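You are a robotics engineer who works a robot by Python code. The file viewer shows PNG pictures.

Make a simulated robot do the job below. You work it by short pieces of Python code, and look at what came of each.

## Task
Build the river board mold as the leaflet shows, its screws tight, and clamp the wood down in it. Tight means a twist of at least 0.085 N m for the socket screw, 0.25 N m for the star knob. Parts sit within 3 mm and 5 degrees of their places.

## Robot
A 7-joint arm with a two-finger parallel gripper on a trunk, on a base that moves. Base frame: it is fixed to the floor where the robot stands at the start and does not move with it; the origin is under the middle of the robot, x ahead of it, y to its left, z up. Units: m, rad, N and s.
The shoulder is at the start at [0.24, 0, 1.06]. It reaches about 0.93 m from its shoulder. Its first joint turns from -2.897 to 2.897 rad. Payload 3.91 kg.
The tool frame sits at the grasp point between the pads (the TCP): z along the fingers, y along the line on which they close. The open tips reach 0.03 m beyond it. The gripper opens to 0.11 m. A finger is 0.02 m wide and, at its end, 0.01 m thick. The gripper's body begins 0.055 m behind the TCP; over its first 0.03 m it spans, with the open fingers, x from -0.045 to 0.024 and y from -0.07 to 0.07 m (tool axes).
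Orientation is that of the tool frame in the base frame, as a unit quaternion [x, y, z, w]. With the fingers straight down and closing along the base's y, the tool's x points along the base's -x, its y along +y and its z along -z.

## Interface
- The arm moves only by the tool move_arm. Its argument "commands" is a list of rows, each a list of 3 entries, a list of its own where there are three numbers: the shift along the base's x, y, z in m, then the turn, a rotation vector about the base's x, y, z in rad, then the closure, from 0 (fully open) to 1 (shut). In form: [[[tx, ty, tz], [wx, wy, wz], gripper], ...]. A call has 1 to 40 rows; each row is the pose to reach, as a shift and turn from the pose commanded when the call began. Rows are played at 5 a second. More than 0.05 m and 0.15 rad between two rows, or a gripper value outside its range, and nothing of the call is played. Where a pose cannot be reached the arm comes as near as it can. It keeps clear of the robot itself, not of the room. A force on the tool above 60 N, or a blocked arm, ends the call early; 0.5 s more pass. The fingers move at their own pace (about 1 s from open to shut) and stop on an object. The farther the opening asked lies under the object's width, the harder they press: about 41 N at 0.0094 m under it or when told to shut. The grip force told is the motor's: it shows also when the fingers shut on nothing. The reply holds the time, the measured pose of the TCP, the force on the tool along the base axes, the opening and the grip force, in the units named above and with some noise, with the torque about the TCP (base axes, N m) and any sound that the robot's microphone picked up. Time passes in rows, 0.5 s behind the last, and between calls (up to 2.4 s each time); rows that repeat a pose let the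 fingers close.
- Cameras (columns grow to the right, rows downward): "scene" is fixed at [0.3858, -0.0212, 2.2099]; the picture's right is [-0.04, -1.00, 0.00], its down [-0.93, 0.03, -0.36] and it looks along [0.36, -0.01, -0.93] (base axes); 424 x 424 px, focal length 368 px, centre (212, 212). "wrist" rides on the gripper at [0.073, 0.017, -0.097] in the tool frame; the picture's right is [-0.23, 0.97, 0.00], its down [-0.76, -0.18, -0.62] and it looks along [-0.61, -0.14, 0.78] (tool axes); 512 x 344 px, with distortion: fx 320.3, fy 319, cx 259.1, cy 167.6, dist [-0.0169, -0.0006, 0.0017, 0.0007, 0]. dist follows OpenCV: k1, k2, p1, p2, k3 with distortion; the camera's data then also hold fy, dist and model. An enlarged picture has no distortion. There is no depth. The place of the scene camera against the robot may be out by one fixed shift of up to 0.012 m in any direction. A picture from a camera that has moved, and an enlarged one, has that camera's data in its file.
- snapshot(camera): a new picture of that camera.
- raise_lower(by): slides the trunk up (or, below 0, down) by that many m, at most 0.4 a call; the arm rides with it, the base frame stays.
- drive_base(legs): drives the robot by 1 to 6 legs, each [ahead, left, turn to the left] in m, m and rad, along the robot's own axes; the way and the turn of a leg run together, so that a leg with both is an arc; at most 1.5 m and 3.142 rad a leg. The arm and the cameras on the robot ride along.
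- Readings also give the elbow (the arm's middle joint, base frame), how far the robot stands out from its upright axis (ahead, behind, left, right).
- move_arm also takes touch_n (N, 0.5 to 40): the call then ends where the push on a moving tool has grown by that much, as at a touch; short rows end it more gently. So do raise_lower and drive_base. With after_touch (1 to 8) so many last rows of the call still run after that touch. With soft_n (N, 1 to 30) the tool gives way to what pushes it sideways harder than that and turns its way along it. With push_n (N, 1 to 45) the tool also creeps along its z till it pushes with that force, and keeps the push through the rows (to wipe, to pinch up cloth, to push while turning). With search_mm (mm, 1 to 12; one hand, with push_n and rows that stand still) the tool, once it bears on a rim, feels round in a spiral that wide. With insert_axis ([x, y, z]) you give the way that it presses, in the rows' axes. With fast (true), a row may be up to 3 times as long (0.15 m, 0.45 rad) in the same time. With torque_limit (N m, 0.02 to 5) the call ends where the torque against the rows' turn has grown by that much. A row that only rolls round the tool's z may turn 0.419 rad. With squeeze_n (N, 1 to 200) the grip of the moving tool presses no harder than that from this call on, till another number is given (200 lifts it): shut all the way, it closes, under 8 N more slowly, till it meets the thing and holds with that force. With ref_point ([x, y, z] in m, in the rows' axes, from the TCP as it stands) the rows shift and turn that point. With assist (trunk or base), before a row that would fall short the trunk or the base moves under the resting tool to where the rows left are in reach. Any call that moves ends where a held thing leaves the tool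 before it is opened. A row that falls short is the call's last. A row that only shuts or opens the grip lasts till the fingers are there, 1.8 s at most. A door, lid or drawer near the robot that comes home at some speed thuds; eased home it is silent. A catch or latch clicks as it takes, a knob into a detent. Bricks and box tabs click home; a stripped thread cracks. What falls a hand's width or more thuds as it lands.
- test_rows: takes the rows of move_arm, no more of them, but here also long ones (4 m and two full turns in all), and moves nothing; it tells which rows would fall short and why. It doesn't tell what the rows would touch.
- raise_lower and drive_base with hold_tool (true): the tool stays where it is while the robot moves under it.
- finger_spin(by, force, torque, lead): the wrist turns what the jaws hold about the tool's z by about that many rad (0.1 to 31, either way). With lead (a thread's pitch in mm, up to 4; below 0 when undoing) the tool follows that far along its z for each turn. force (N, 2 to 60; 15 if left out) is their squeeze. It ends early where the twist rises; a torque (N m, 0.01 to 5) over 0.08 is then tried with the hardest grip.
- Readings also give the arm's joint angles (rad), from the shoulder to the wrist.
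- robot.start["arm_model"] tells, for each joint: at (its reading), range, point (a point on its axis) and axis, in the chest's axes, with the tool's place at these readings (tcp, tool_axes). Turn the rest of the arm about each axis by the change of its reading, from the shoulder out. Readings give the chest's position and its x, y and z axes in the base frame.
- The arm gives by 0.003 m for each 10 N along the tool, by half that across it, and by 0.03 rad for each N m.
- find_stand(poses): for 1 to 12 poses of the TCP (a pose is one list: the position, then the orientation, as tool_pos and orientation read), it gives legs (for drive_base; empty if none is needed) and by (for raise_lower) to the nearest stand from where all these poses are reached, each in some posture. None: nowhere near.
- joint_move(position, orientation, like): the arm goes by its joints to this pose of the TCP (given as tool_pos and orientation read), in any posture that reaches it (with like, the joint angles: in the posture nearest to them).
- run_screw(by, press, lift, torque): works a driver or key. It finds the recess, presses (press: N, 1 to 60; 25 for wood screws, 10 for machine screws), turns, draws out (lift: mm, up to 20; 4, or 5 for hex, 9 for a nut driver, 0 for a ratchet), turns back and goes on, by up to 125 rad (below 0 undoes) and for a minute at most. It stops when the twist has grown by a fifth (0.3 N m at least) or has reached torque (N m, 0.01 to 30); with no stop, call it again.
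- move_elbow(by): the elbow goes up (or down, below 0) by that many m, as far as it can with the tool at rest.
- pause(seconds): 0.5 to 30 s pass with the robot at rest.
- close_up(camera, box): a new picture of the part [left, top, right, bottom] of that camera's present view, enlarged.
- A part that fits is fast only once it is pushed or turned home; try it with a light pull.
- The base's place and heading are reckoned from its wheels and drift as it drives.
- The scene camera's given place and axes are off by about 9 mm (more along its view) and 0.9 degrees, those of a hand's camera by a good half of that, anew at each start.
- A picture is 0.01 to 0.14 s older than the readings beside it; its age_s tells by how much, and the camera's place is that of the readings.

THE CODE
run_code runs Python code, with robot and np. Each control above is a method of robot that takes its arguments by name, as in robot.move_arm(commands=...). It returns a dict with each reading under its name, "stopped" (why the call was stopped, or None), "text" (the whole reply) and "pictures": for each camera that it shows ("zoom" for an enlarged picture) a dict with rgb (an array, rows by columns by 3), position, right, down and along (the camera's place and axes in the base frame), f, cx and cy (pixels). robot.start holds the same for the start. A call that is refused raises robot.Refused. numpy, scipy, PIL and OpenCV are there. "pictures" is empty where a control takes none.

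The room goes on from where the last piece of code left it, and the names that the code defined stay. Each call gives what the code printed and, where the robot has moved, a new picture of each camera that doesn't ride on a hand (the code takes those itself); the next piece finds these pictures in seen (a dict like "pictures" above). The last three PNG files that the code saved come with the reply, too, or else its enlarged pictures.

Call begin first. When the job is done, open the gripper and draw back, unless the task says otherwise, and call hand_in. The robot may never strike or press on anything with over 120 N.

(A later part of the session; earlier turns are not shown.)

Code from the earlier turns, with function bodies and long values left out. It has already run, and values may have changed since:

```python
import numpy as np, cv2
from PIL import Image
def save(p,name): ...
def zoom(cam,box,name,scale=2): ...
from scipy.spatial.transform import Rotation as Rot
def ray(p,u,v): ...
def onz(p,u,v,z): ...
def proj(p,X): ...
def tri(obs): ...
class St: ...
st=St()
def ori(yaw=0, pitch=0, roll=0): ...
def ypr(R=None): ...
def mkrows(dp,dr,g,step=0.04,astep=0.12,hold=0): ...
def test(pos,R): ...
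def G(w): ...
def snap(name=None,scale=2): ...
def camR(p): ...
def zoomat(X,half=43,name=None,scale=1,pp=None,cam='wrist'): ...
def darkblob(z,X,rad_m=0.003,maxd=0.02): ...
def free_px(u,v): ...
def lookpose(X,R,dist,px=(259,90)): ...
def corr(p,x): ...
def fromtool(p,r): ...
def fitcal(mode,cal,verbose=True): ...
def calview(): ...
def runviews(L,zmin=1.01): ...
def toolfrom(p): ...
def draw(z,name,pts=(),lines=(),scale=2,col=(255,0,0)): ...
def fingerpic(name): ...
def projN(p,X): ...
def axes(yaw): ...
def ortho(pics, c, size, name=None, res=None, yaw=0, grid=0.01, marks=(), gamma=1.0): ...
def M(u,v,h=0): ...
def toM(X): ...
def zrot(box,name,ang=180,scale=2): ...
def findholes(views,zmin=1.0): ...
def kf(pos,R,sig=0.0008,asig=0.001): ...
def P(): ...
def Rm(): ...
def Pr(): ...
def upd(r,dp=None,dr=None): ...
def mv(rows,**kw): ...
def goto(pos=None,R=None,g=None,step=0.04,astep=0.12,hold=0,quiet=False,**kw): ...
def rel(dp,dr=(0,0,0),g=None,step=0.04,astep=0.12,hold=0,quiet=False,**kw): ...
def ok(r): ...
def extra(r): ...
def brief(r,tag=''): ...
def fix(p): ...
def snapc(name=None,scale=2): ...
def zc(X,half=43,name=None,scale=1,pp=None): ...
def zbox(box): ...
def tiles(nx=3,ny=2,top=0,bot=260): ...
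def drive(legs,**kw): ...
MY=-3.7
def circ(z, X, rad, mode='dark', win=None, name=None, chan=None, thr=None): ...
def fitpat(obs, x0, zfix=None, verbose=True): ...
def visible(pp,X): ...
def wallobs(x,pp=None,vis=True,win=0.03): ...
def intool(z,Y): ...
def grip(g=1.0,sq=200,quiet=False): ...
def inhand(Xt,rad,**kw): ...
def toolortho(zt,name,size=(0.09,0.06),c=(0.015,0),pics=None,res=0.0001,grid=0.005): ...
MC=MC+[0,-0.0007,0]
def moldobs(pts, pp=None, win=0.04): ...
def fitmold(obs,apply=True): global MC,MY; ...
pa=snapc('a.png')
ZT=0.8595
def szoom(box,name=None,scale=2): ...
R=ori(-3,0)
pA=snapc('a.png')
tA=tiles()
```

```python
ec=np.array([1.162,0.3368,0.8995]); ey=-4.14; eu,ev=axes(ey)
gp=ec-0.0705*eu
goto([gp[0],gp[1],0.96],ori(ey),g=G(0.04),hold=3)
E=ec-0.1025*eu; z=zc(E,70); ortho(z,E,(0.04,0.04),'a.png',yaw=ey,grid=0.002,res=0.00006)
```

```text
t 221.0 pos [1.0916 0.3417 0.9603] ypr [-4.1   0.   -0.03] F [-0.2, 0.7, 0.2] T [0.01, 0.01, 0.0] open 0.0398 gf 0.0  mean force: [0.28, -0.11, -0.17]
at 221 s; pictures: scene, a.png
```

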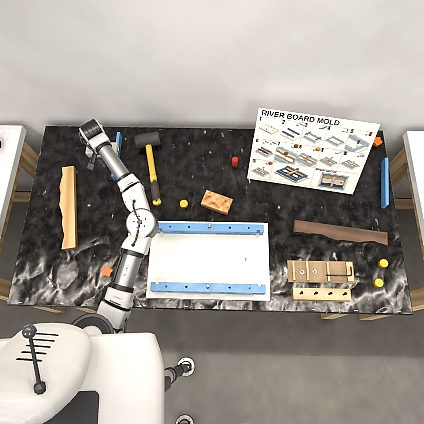

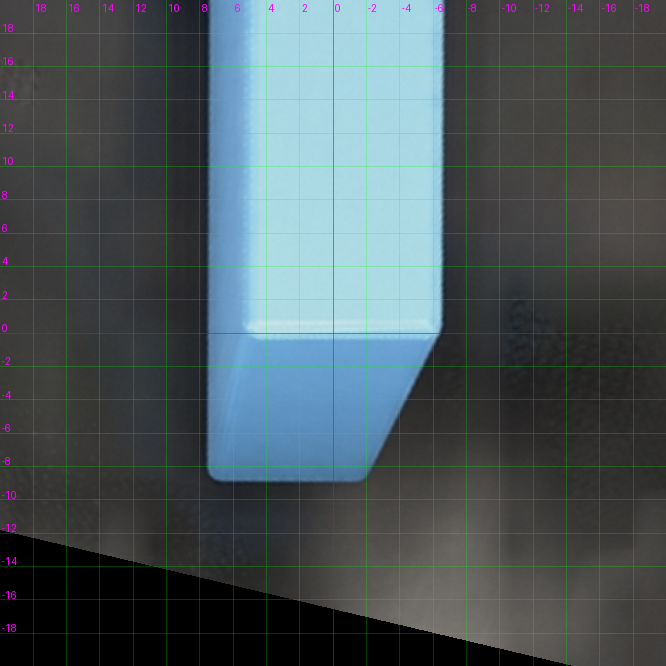

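```python
gp=gp-0.0006*ev
r=goto([gp[0],gp[1],0.9025],step=0.02,hold=2,touch_n=8)
if ok(r):
    grip(1.0,7); grip(1.0,200)
    toolortho(0.003,'a.png',size=(0.09,0.04),c=(0.005,0))
    rel([0,0,0.02],step=0.005,hold=2)
    rel([-0.03,0,0.09],step=0.02,hold=3)
    toolortho(0.003,'b.png',size=(0.09,0.04),c=(0.005,0))
    snapc('c.png')
```

```text
t 223.9 pos [1.0917 0.3412 0.9026] ypr [-4.09  0.04 -0.05] F [-0.2, -0.1, -0.4] T [0.03, 0.01, -0.02] open 0.0398 gf 0.0  mean force: [-0.58, 0.61, -0.13]
 t 226.9 pos [1.0918 0.3412 0.9026] ypr [-4.07  0.06 -0.07] F [0.7, -0.2, 0.4] T [0.0, -0.03, -0.02] open 0.0117 gf 8.2  mean force: [-0.08, 0.13, 0.09]
 t 227.6 pos [1.0918 0.3412 0.9026] ypr [-4.07  0.06 -0.07] F [0.3, 0.6, 0.4] T [0.01, 0.0, 0.02] open 0.0114 gf 41.2  mean force: [-0.07, 0.27, 0.13]
 t 228.9 pos [1.0919 0.3411 0.9228] ypr [-4.07  0.05 -0.09] F [0.0, -0.6, -0.6] T [0.04, 0.07, 0.02] open 0.0114 gf 40.6  mean force: [-0.04, -0.37, -0.58]
 t 230.6 pos [1.0621 0.3411 1.0123] ypr [-4.05 -0.   -0.1 ] F [-0.6, 0.3, -0.4] T [0.03, 0.11, 0.01] open 0.0114 gf 41.1  mean force: [-0.32, 0.04, -0.54]
at 231 s; pictures: scene, a.png, b.png, c.png
```

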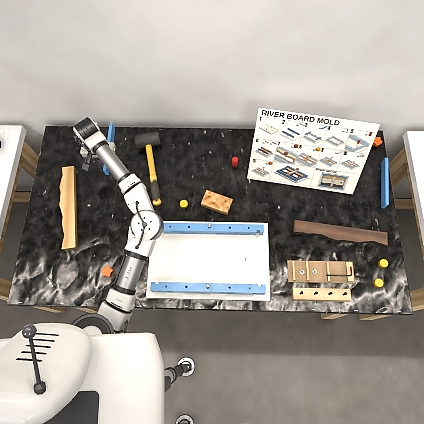

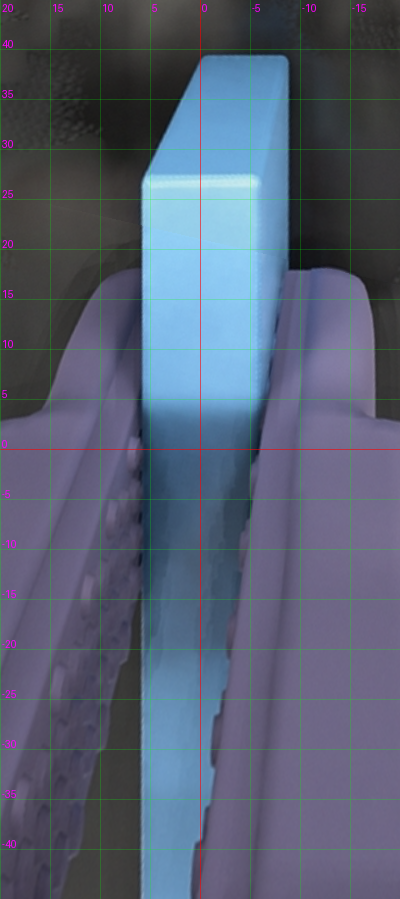

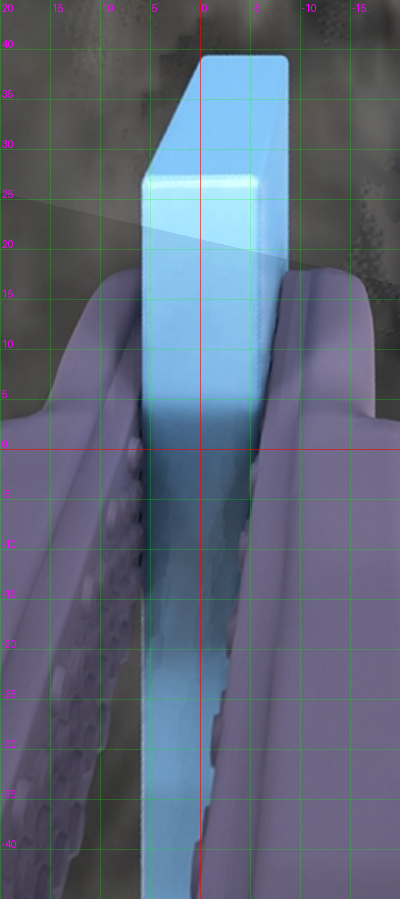

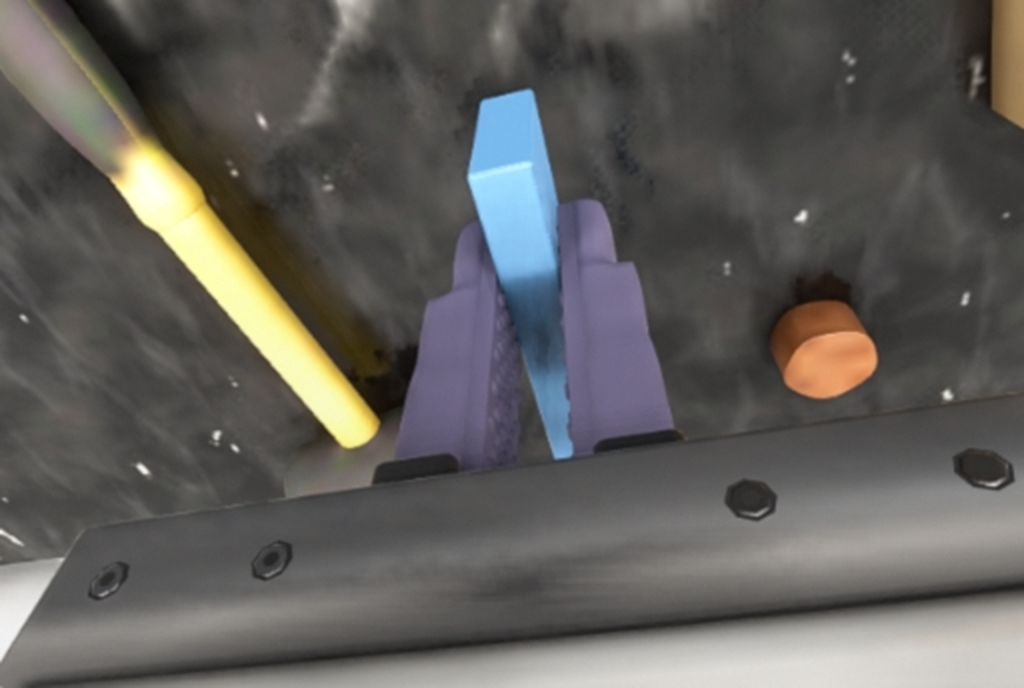

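```python
goto([0.86,0.36,1.04],step=0.03,quiet=True)
drive([[-0.135,-0.16,0]])
goto(M(-0.095,0.18-0.035,0.185),ori(MY),step=0.025,hold=4)
pp=snapc('a.png')
XN=M(-0.10,0.18,0.0392); zN=zc(XN,43,pp=pp); ortho(zN,XN,(0.04,0.04),'b.png',yaw=MY,grid=0.002,res=0.00006)
XF=M(0.10,0.18,0.0392); zF=zc(XF,43,pp=pp); ortho(zF,XF,(0.04,0.04),'c.png',yaw=MY,grid=0.002,res=0.00006)
print(intool(pp,pp['position']))
```

```text
t 234.8 pos [0.7252 0.1945 1.0414] ypr [-4.59  0.   -0.11] F [-0.3, 0.3, -1.2] T [0.01, 0.07, 0.02] open 0.0114 gf 41.1  
base [0.0636, 0.1469, -0.019] chest [0.2026, 0.1466, 1.0603] elbow [0.542, -0.1062, 1.1624]
 t 236.7 pos [0.6275 0.1331 1.0651] ypr [-4.16 -0.    0.  ] F [-0.8, -0.3, -0.8] T [-0.01, 0.09, -0.01] open 0.0114 gf 41.2  mean force: [-0.5, -0.27, -0.77]
[ 0.077   0.016  -0.1031]
at 237 s; pictures: scene, a.png, b.png, c.png
```

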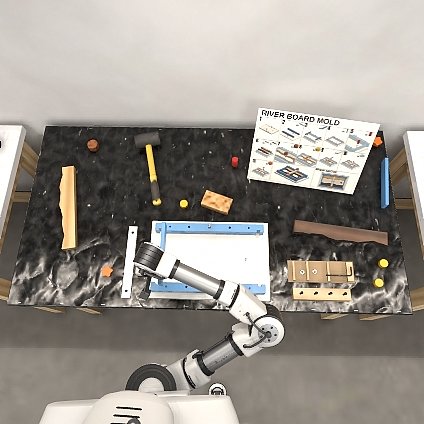

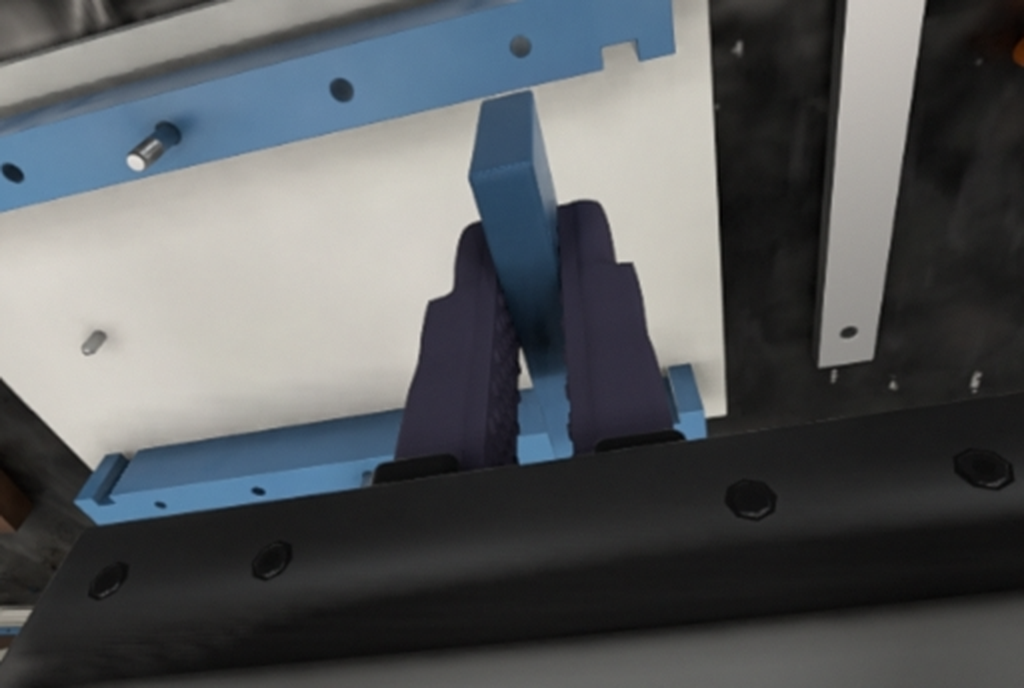

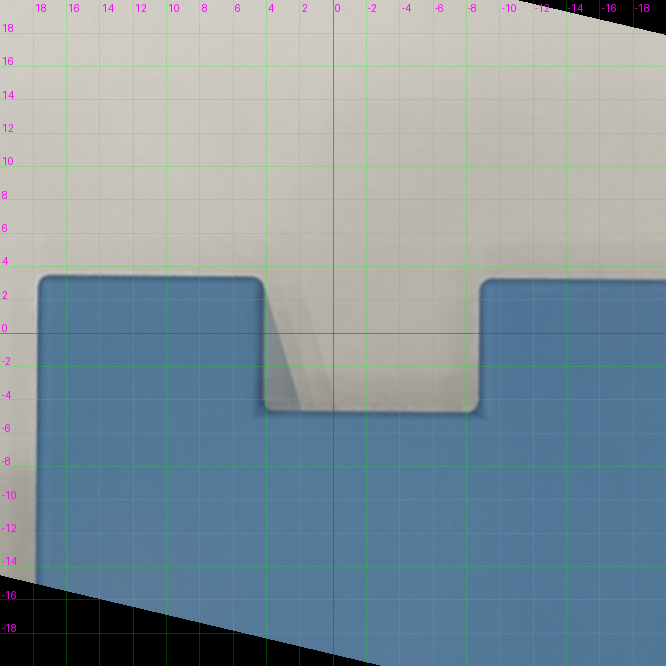

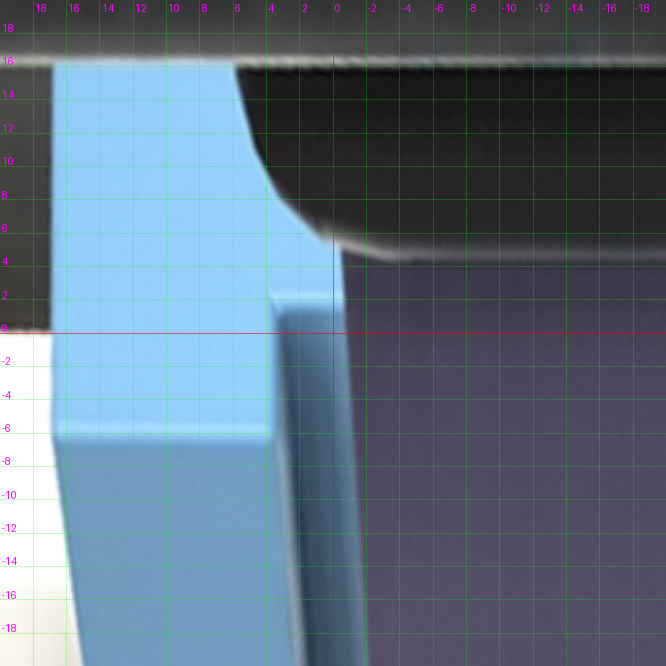

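```python
WT=0.9197
cN=np.array([0.0322,0,0.043]); cF=np.array([0.0322-0.205,0,0.043])
R=ori(-4.41,1.2); tgt=M(-0.104,0.1777); tgt[2]=WT+0.003
goto(tgt-R.apply(cN)+[0,0,0.02],R,step=0.02,quiet=True)
goto(tgt-R.apply(cN),R,step=0.005,hold=3,touch_n=3)
def slotview(c,X,name,yaw):
    z=zc(X,50); C=z['T']+z['R'].apply(c); 
    ortho(z,X,(0.036,0.036),name,yaw=yaw,grid=0.002,res=0.00005)
    print('corner in mold frame',np.round(toM(C)*1000,2),'rel',np.round((toM(C)-toM(X))*1000,2)); return z
XN=M(-0.10,0.1777,WT-MC[2]); z=slotview(cN,XN,'a.png',MY)
szoom([140,212,180,252],'b.png')
```

```text
t 239.7 pos [0.653  0.1642 0.9666] ypr [-4.47  1.19 -0.06] F [0.5, 0.5, -0.5] T [0.03, 0.02, -0.01] open 0.0114 gf 41.1  mean force: [-0.04, -0.16, -1.13]
corner in mold frame [-103.78  177.54   42.26] rel [-3.78 -0.16  3.06]
at 240 s; pictures: scene, a.png, b.png
```

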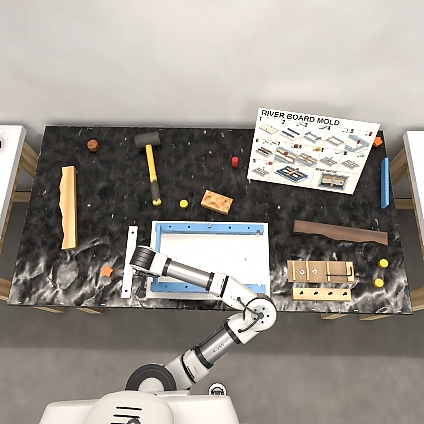

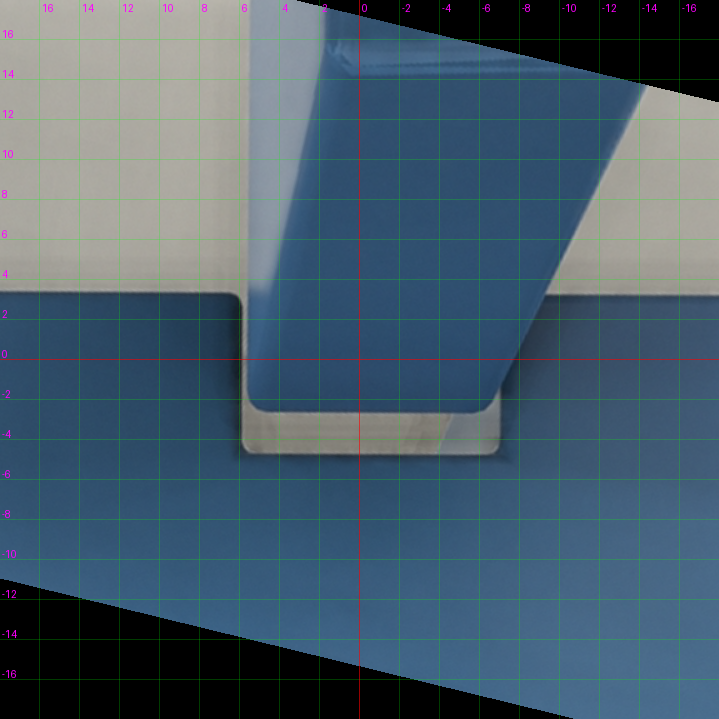

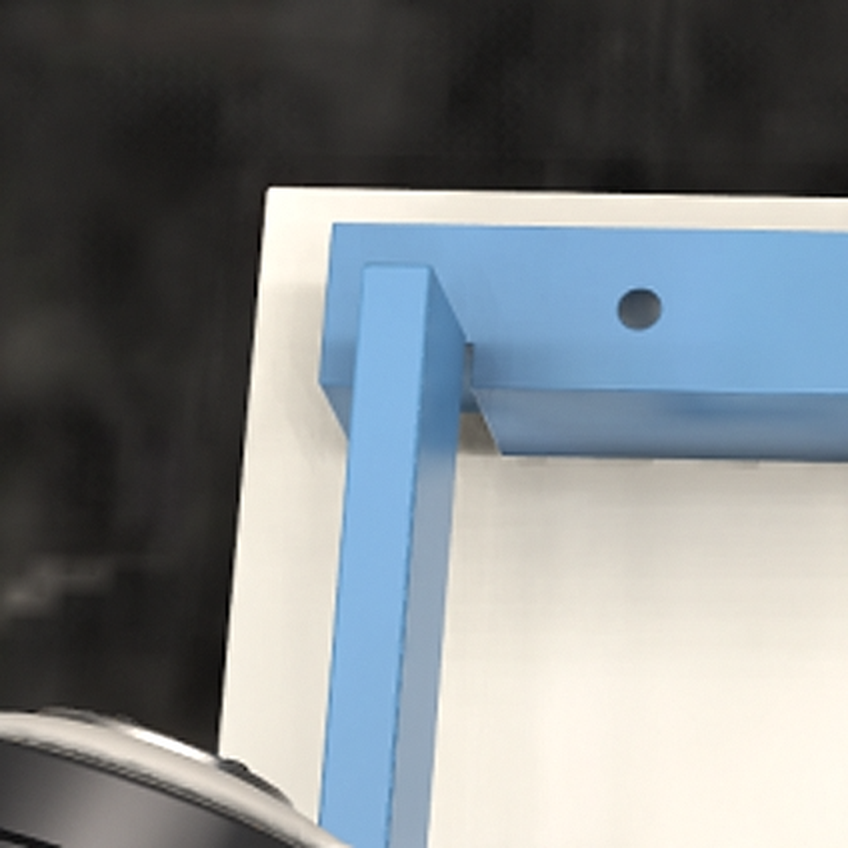

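```python
eu,ev=axes(MY)
def about(c,dp=(0,0,0),dr=(0,0,0),**kw):
    # move the tool point c by dp, turning by dr (base axes) about it
    dR=Rot.from_rotvec(np.array(dr,float)); a=Rm().apply(c)
    return rel(np.array(dp)+a-dR.apply(a),dr,**kw)
about(cN,-0.00035*ev,[0,0,np.radians(0.12)],hold=2)
r=rel([0,0,-0.0055],step=0.001,hold=3,touch_n=2.5)
z=slotview(cN,XN,'a.png',MY); szoom([145,215,175,245],'b.png')
```

```text
t 240.4 pos [0.6531 0.1638 0.9667] ypr [-4.42  1.17 -0.1 ] F [0.4, 0.8, -1.6] T [-0.02, 0.05, 0.01] open 0.0114 gf 40.5  mean force: [-0.17, 0.25, -0.91]
 t 242.4 pos [0.6532 0.1641 0.9608] ypr [-4.44  1.13 -0.06] F [-0.4, 0.3, -1.1] T [0.0, 0.09, -0.01] open 0.0114 gf 41.2  mean force: [-0.14, 0.1, -0.66]
corner in mold frame [-103.71  177.54   36.81] rel [-3.71 -0.16 -2.39]
at 242 s; pictures: scene, a.png, b.png
```

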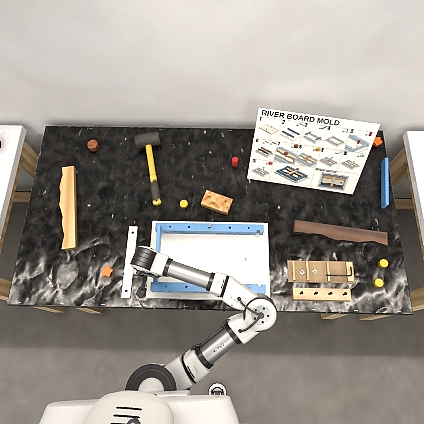

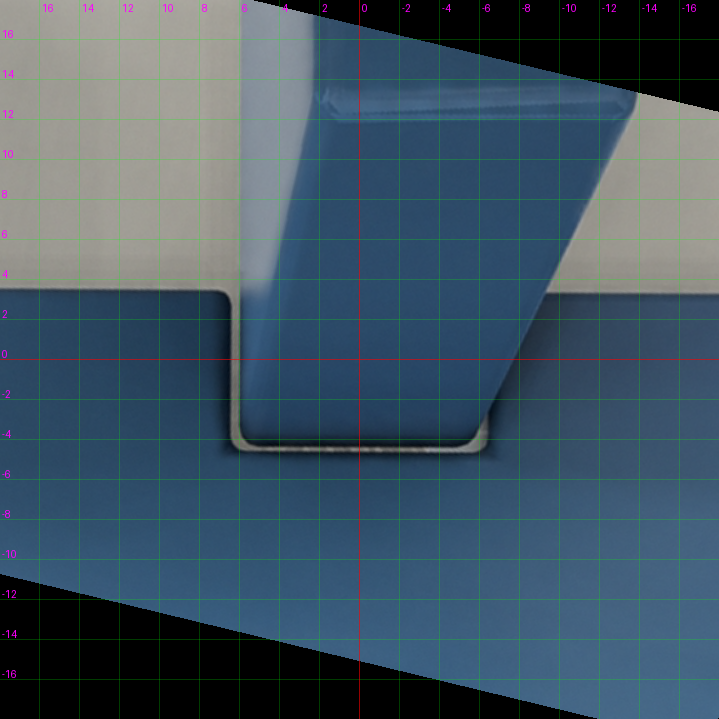

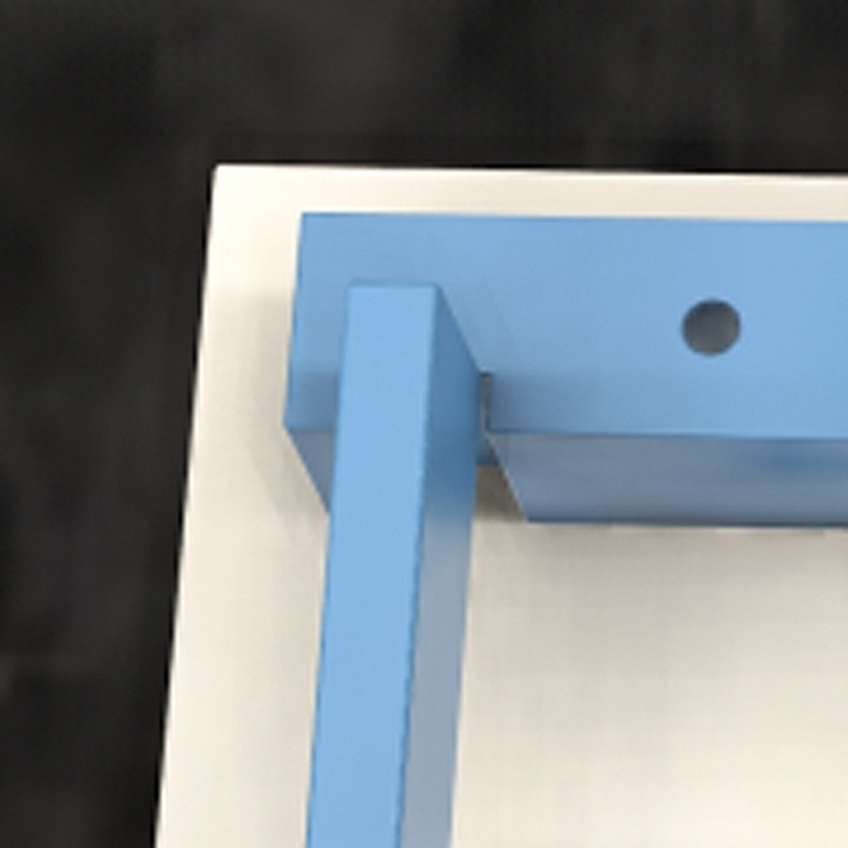

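```python
about(cN,(0,0,0),[0,0,np.radians(-0.17)],hold=2)
szoom([145,215,175,245],'a.png')
for i in range(3):
    r=about(cN,(0,0,-0.0005),ev*np.radians(0.39),hold=3)
    if abs(r['torque'][1]-0.07)>0.15: break
szoom([145,215,175,245],'b.png')
```

```text
t 243.1 pos [0.6533 0.1642 0.9607] ypr [-4.57  1.1  -0.02] F [-0.4, -0.4, -1.5] T [0.01, 0.06, 0.04] open 0.0114 gf 40.8  mean force: [0.44, -0.28, -0.64]
 t 244.0 pos [0.6536 0.1642 0.96  ] ypr [-4.57  0.71 -0.03] F [0.0, 0.0, -0.8] T [0.03, 0.06, 0.01] open 0.0114 gf 40.8  mean force: [0.07, -0.22, -0.96]
 t 244.9 pos [0.6537 0.164  0.9592] ypr [-4.49  0.37 -0.06] F [0.6, 0.1, 0.0] T [0.0, 0.1, 0.0] open 0.0114 gf 40.9  mean force: [-0.08, -1.2, -0.11]
 t 245.8 pos [0.6538 0.1639 0.9586] ypr [-4.48 -0.09 -0.08] F [0.4, -0.9, -0.5] T [0.0, 0.04, -0.02] open 0.0114 gf 41.9  mean force: [-0.2, -0.25, -0.86]
at 246 s; pictures: scene, a.png, b.png
```

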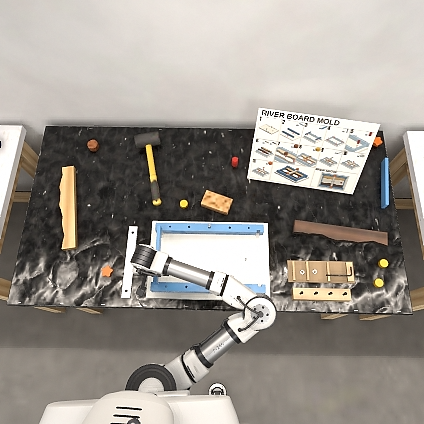

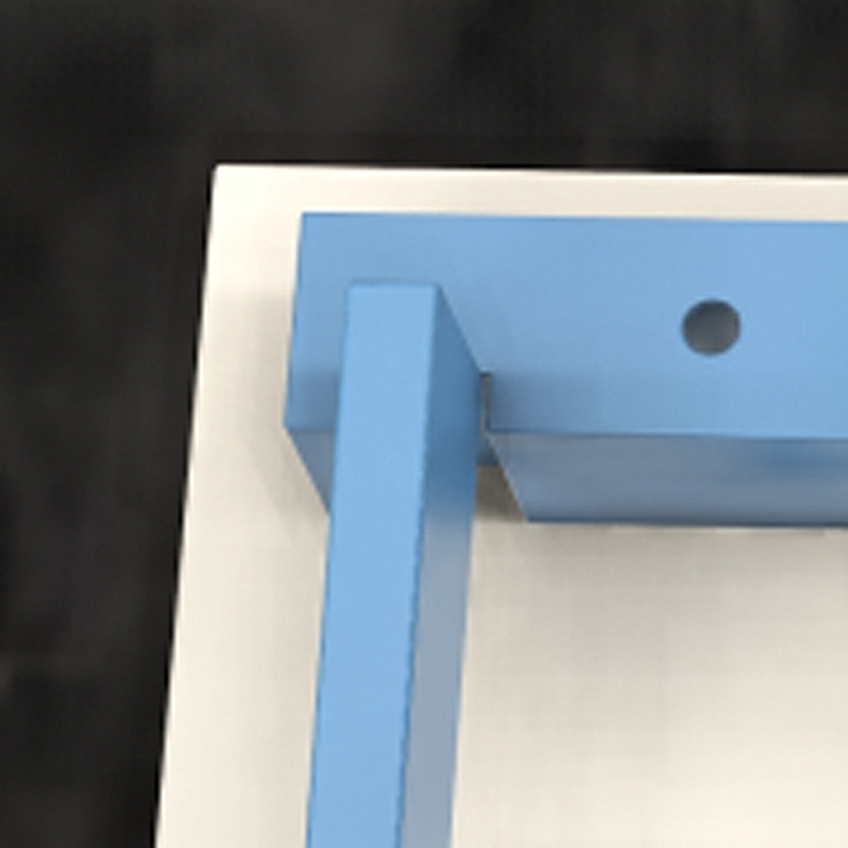

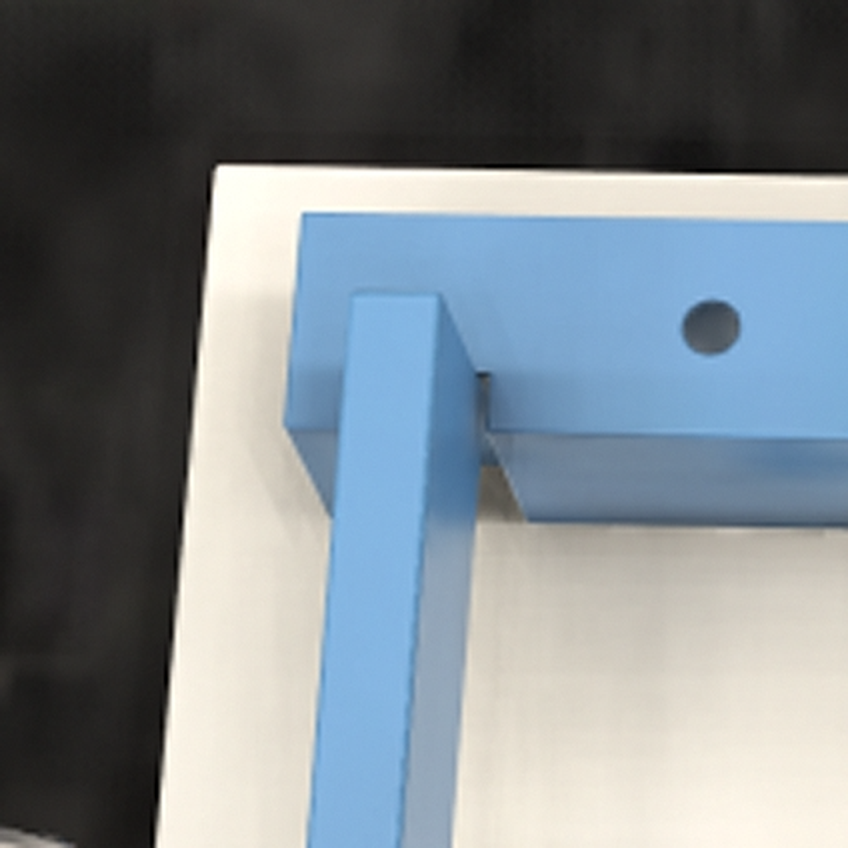

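```python
r=rel([0,0,-0.01],step=0.002,hold=2,touch_n=4)
if ok(r) and abs(r['torque'][1]-0.07)<0.2: r=rel([0,0,-0.028],step=0.002,hold=2,touch_n=5)
r=upd(robot.pause(seconds=0.6)); brief(r)
szoom([145,215,175,245],'b.png')
z=slotview(cN,XN,'a.png',MY)
```

```text
t 247.4 pos [0.6537 0.1637 0.9488] ypr [-4.48 -0.14 -0.1 ] F [0.1, -0.4, -0.3] T [0.0, 0.07, -0.07] open 0.0114 gf 41.3  mean force: [-0.21, -0.72, -0.89]
 t 250.9 pos [0.6531 0.165  0.9216] ypr [-4.59 -0.   -0.  ] F [-0.1, 1.4, -0.2] T [0.01, 0.0, -0.05] open 0.0114 gf 41.4 STOP stopped in row 15: the force on the tool changed by as much as was asked; the commanded pose now lies on the row's line, as far along as the tool got
 t 251.5 pos [0.6531 0.165  0.9216] ypr [-4.59 -0.   -0.  ] F [-0.5, 0.4, 0.6] T [0.01, 0.03, -0.05] open 0.0114 gf 41.3  mean force: [0.1, -0.07, 0.15]
corner in mold frame [-104.32  178.54   -0.87] rel [ -4.32   0.84 -40.07]
at 252 s; pictures: scene, b.png, a.png
```

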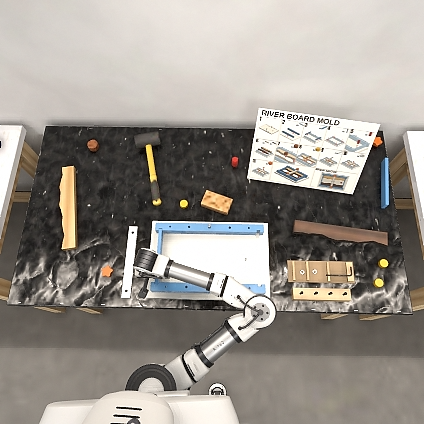

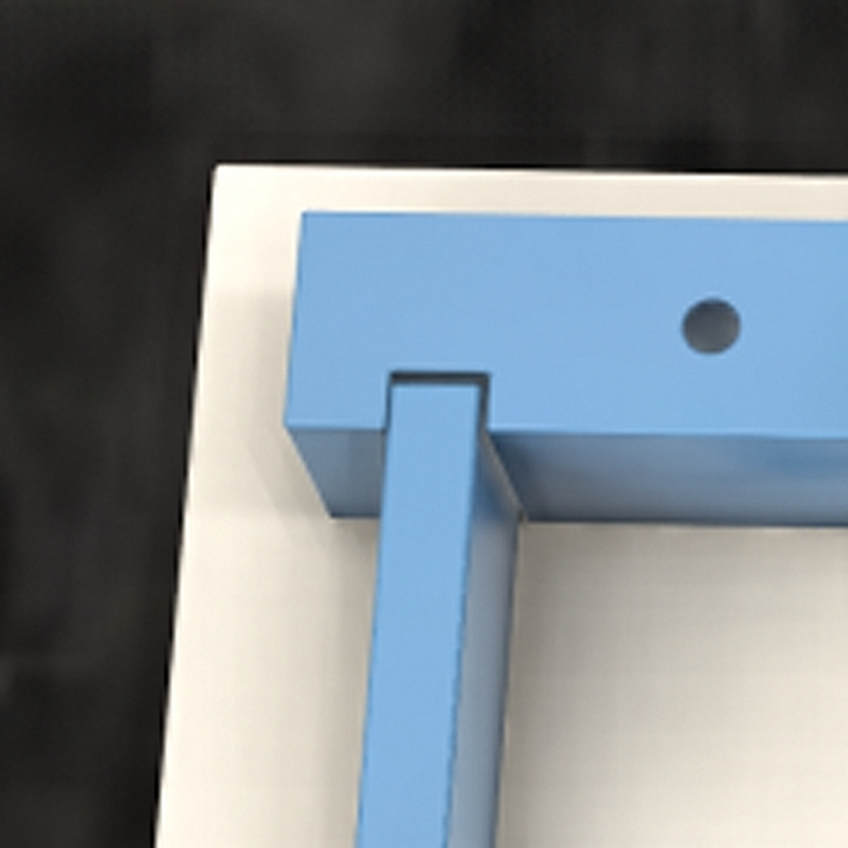

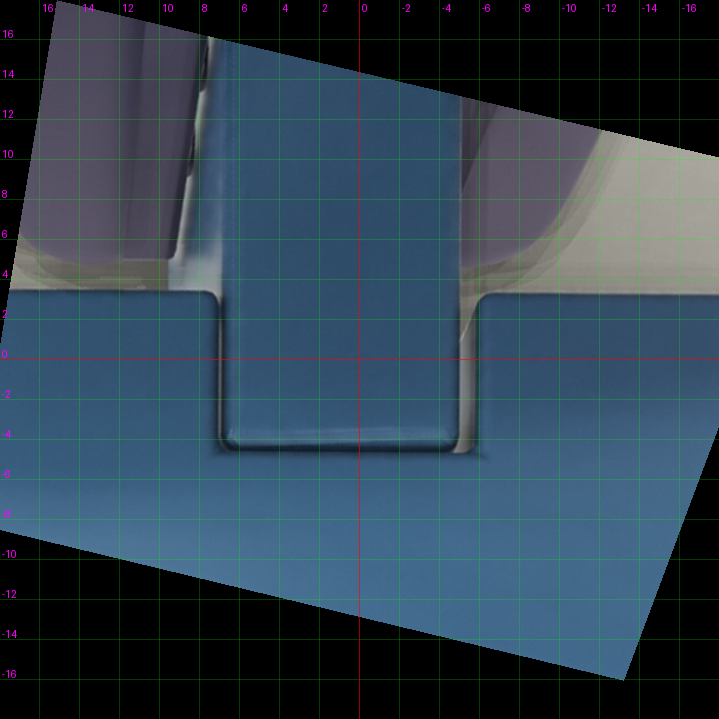

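```python
grip(G(0.04))
rel([0,0,0.12],step=0.025,quiet=True)
goto([0.70,0.10,1.10],ori(-25),quiet=True)
szoom([140,205,280,315],'c.png')
drive([[0.03,-0.70,0]])
print(st.r['text'])
print(test([0.93,-0.735,1.04],ori(-3)))
print(test([0.93,-0.735,0.902],ori(-3)))
print(test([0.93,-0.735,0.902],ori(-183)))
```

```text
t 252.9 pos [0.6535 0.165  0.9227] ypr [-4.56  0.07 -0.02] F [0.7, -0.6, -0.4] T [0.03, -0.04, 0.01] open 0.0402 gf 0.2  mean force: [-0.05, -0.18, 0.01]
 t 261.4 pos [ 0.7182 -0.5932  1.0989] ypr [-25.41  -0.14   0.09] F [-0.2, -0.4, 0.6] T [-0.01, -0.02, 0.01] open 0.0402 gf 0.1  
base [0.0802, -0.5388, -0.023] chest [0.2199, -0.5419, 1.0607] elbow [0.4763, -0.8405, 1.2005]
time_s: 261.4
tool_pos: [0.7182, -0.5932, 1.0989]
orientation: [0.22, 0.976, 0.001, -0.001]
contact_force: [-0.2, -0.4, 0.6]
torque: [-0.01, -0.02, 0.01]
opening: 0.0402
gripper_force: 0.1
joint angles: [1.155, 1.922, -1.138, 1.929, -1.073, 1.82, -1.812]
elbow: [0.4763, -0.8405, 1.2005]
trunk travel left (down, up): [-0.576, 0.107]
robot x, y, heading: [0.0802, -0.5388, -0.023]
stands out: [0.689, 0.34, 0.34, 0.362]
chest position: [0.2199, -0.5419, 1.0607]
chest axes: [[0.9997, -0.0264, 0.0001], [0.0264, 0.9997, -0.0003], [-0.0001, 0.0003, 1.0]]
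every row is in reach
every row is in reach
every row is in reach
at 261 s; pictures: scene, c.png
```

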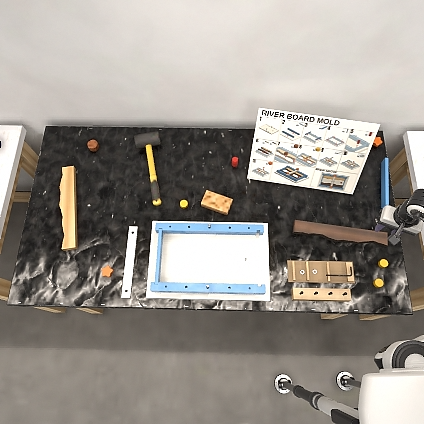

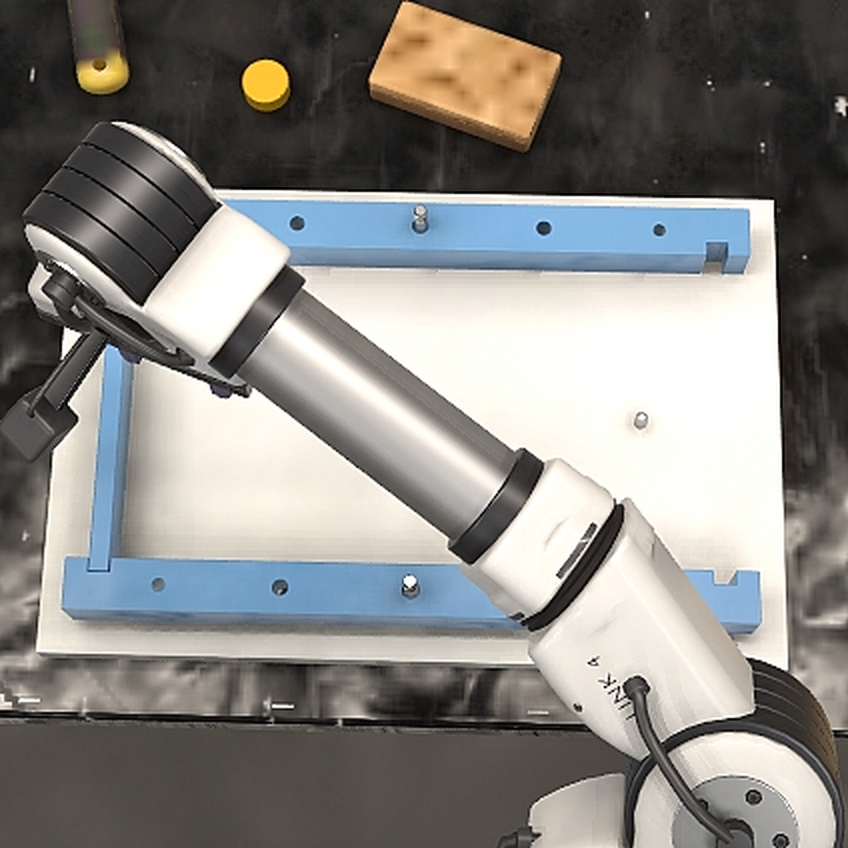

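```python
goto([0.92,-0.735,1.05],ori(-5),g=0,hold=3)
pA=snapc('a.png'); tA=tiles()
ortho([pA]+tA,[1.002,-0.737,0.8995],(0.28,0.20),'b.png',yaw=0,grid=0.02,res=0.0003)
```

```text
t 263.5 pos [ 0.9192 -0.7349  1.0508] ypr [-4.96 -0.14 -0.08] F [0.2, -0.2, 0.1] T [-0.01, -0.01, -0.01] open 0.1098 gf 0.0  mean force: [1.16, -0.26, 0.4]
at 263 s; pictures: scene, a.png, b.png
```

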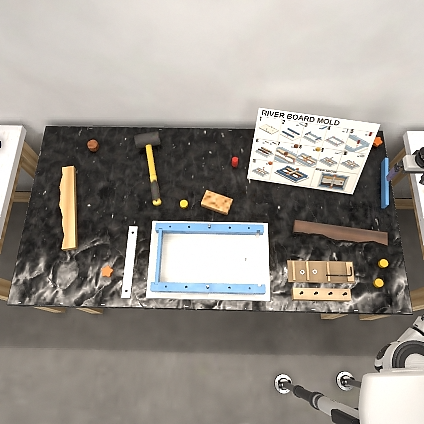

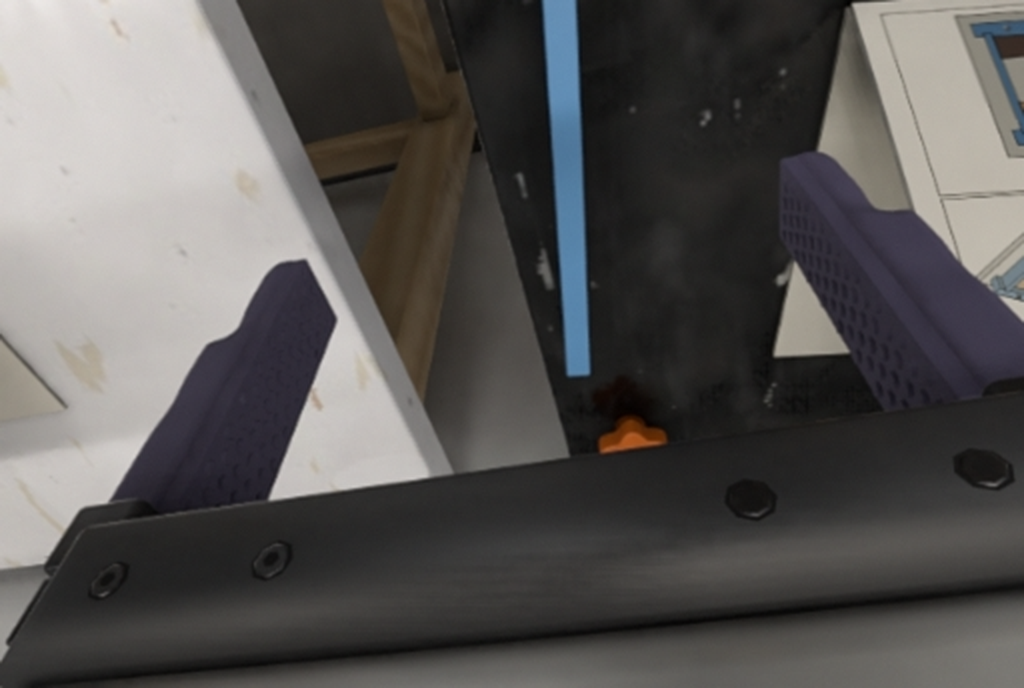

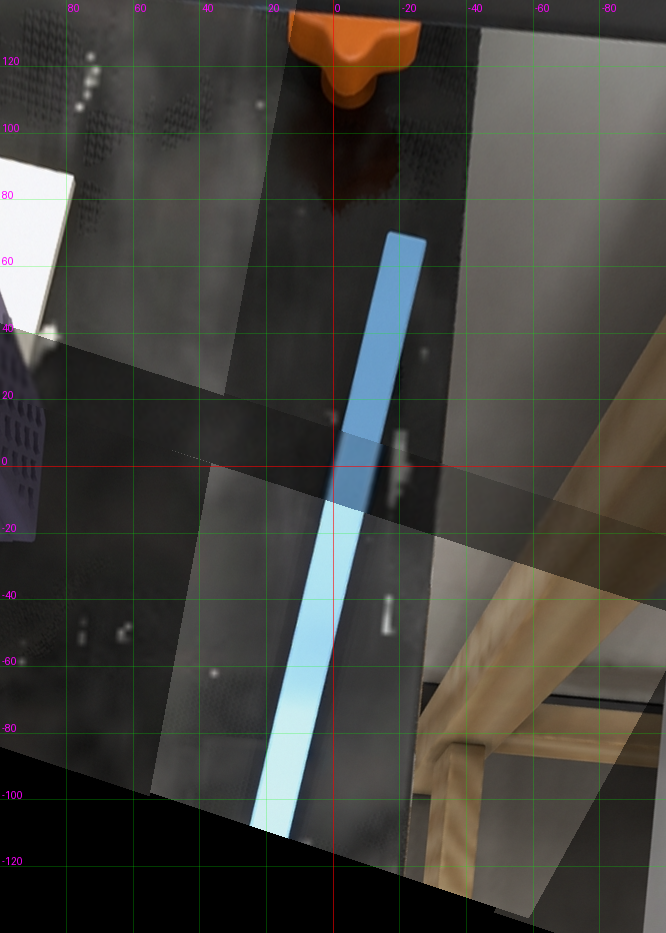

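```python
ey=-12.96; eu,ev=axes(ey); ec=np.array([1.071,-0.759,0.8995])-0.1025*eu
gp=ec-0.0705*eu
goto([gp[0],gp[1],0.96],ori(ey),g=G(0.04),hold=3)
E=ec-0.1025*eu; z=zc(E,70); ortho(z,E,(0.04,0.04),'a.png',yaw=ey,grid=0.002,res=0.00006)
toolortho(0.0605,'b.png',size=(0.16,0.04),c=(-0.03,0),res=0.0002)
```

```text
t 264.7 pos [ 0.9022 -0.7199  0.9599] ypr [-12.85   0.07   0.05] F [0.2, 0.4, -0.4] T [-0.02, -0.01, -0.01] open 0.0401 gf 0.0  mean force: [0.2, 0.64, -0.88]
at 265 s; pictures: scene, a.png, b.png
```

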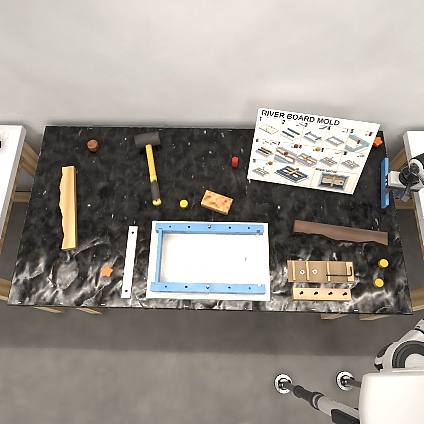

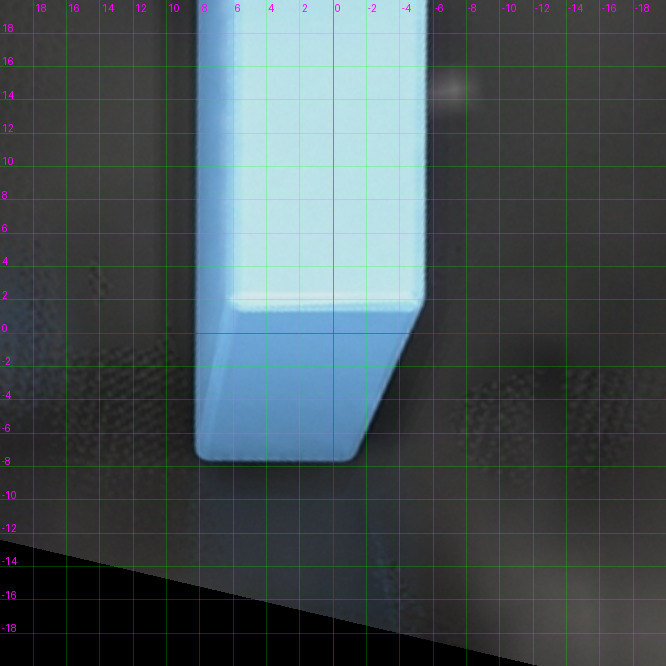

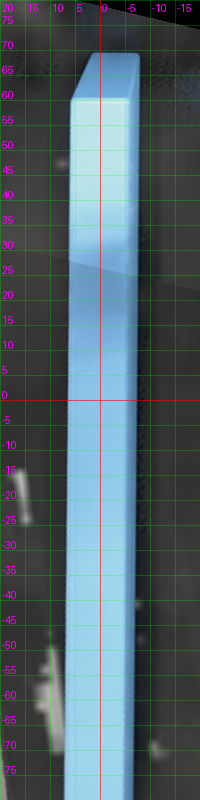

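```python
E=E+0.0015*eu+0.0004*ev; ey=-13.35; eu,ev=axes(ey); gp=E+0.032*eu
r=goto([gp[0],gp[1],0.9025],ori(ey),step=0.02,hold=2,touch_n=8)
if ok(r):
    grip(1.0,7); grip(1.0,200)
    rel([0,0,0.02],step=0.005,hold=2)
    rel([-0.03,0,0.11],step=0.02,hold=3)
    toolortho(0.003,'b.png',size=(0.09,0.04),c=(0.005,0))
```

```text
t 267.6 pos [ 0.9037 -0.7207  0.9022] ypr [-13.37  -0.01   0.06] F [0.2, -0.6, -0.1] T [0.01, 0.0, 0.0] open 0.0401 gf 0.1  mean force: [0.37, 0.1, 0.27]
 t 270.6 pos [ 0.9035 -0.7209  0.902 ] ypr [-13.39  -0.01   0.11] F [0.0, 0.3, 0.7] T [0.01, -0.01, 0.02] open 0.0116 gf 9.9  mean force: [-0.06, -0.04, -0.03]
 t 271.5 pos [ 0.9035 -0.7209  0.902 ] ypr [-13.39  -0.01   0.11] F [1.1, -0.2, 0.0] T [0.01, 0.01, 0.02] open 0.0115 gf 40.0  mean force: [0.25, 0.02, 0.24]
 t 273.0 pos [ 0.9038 -0.721   0.9217] ypr [-13.46  -0.06   0.11] F [0.1, 0.0, -0.6] T [0.04, 0.03, 0.01] open 0.0115 gf 40.0  mean force: [-0.73, -0.03, -1.09]
 t 274.8 pos [ 0.8744 -0.7206  1.0315] ypr [-13.49  -0.04   0.11] F [0.4, -0.1, -0.6] T [0.04, 0.07, 0.04] open 0.0115 gf 40.1  mean force: [0.04, 0.13, -1.19]
at 275 s; pictures: scene, b.png
```

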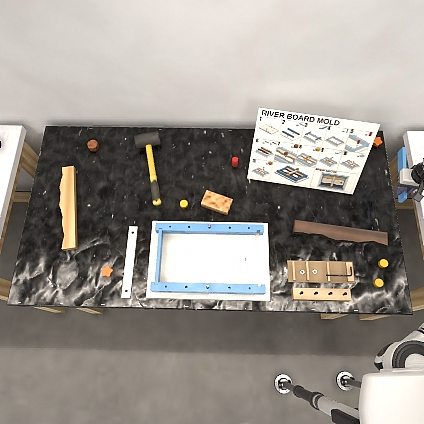

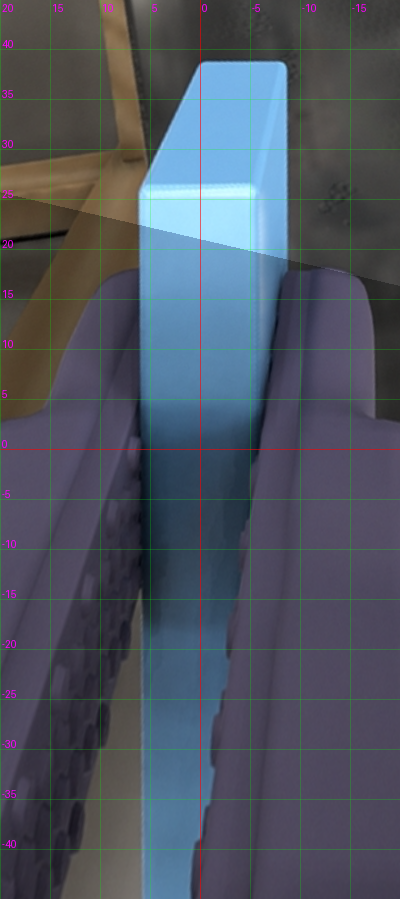

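```python
goto([0.74,-0.70,1.05],ori(-10),step=0.03,quiet=True)
goto([0.66,-0.55,1.06],ori(-6),step=0.03,quiet=True)
drive([[-0.035,0.36,0.02]])
goto(M(-0.095,-0.18+0.05,0.19),ori(MY),step=0.025,hold=4)
pp=snapc('a.png')
XN=M(-0.10,-0.18,0.0392); zN=zc(XN,43,pp=pp); ortho(zN,XN,(0.06,0.06),'b.png',yaw=MY,grid=0.002,res=0.00008)
XF=M(0.10,-0.18,0.0392); zF=zc(XF,43,pp=pp); ortho(zF,XF,(0.06,0.06),'c.png',yaw=MY,grid=0.002,res=0.00008)
```

```text
t 281.1 pos [ 0.6302 -0.1797  1.0599] ypr [-4.93  0.11  0.  ] F [-0.8, -0.3, -1.3] T [0.0, 0.04, 0.01] open 0.0115 gf 40.1  
base [0.0485, -0.1794, -0.005] chest [0.1904, -0.1827, 1.059] elbow [0.4402, -0.4829, 1.199]
 t 282.4 pos [ 0.6076 -0.142   1.0708] ypr [-4.28  0.06  0.06] F [-0.7, 0.1, -1.3] T [0.03, 0.03, -0.03] open 0.0115 gf 40.2  mean force: [-0.15, 0.15, -0.82]
at 282 s; pictures: scene, a.png, b.png, c.png
```

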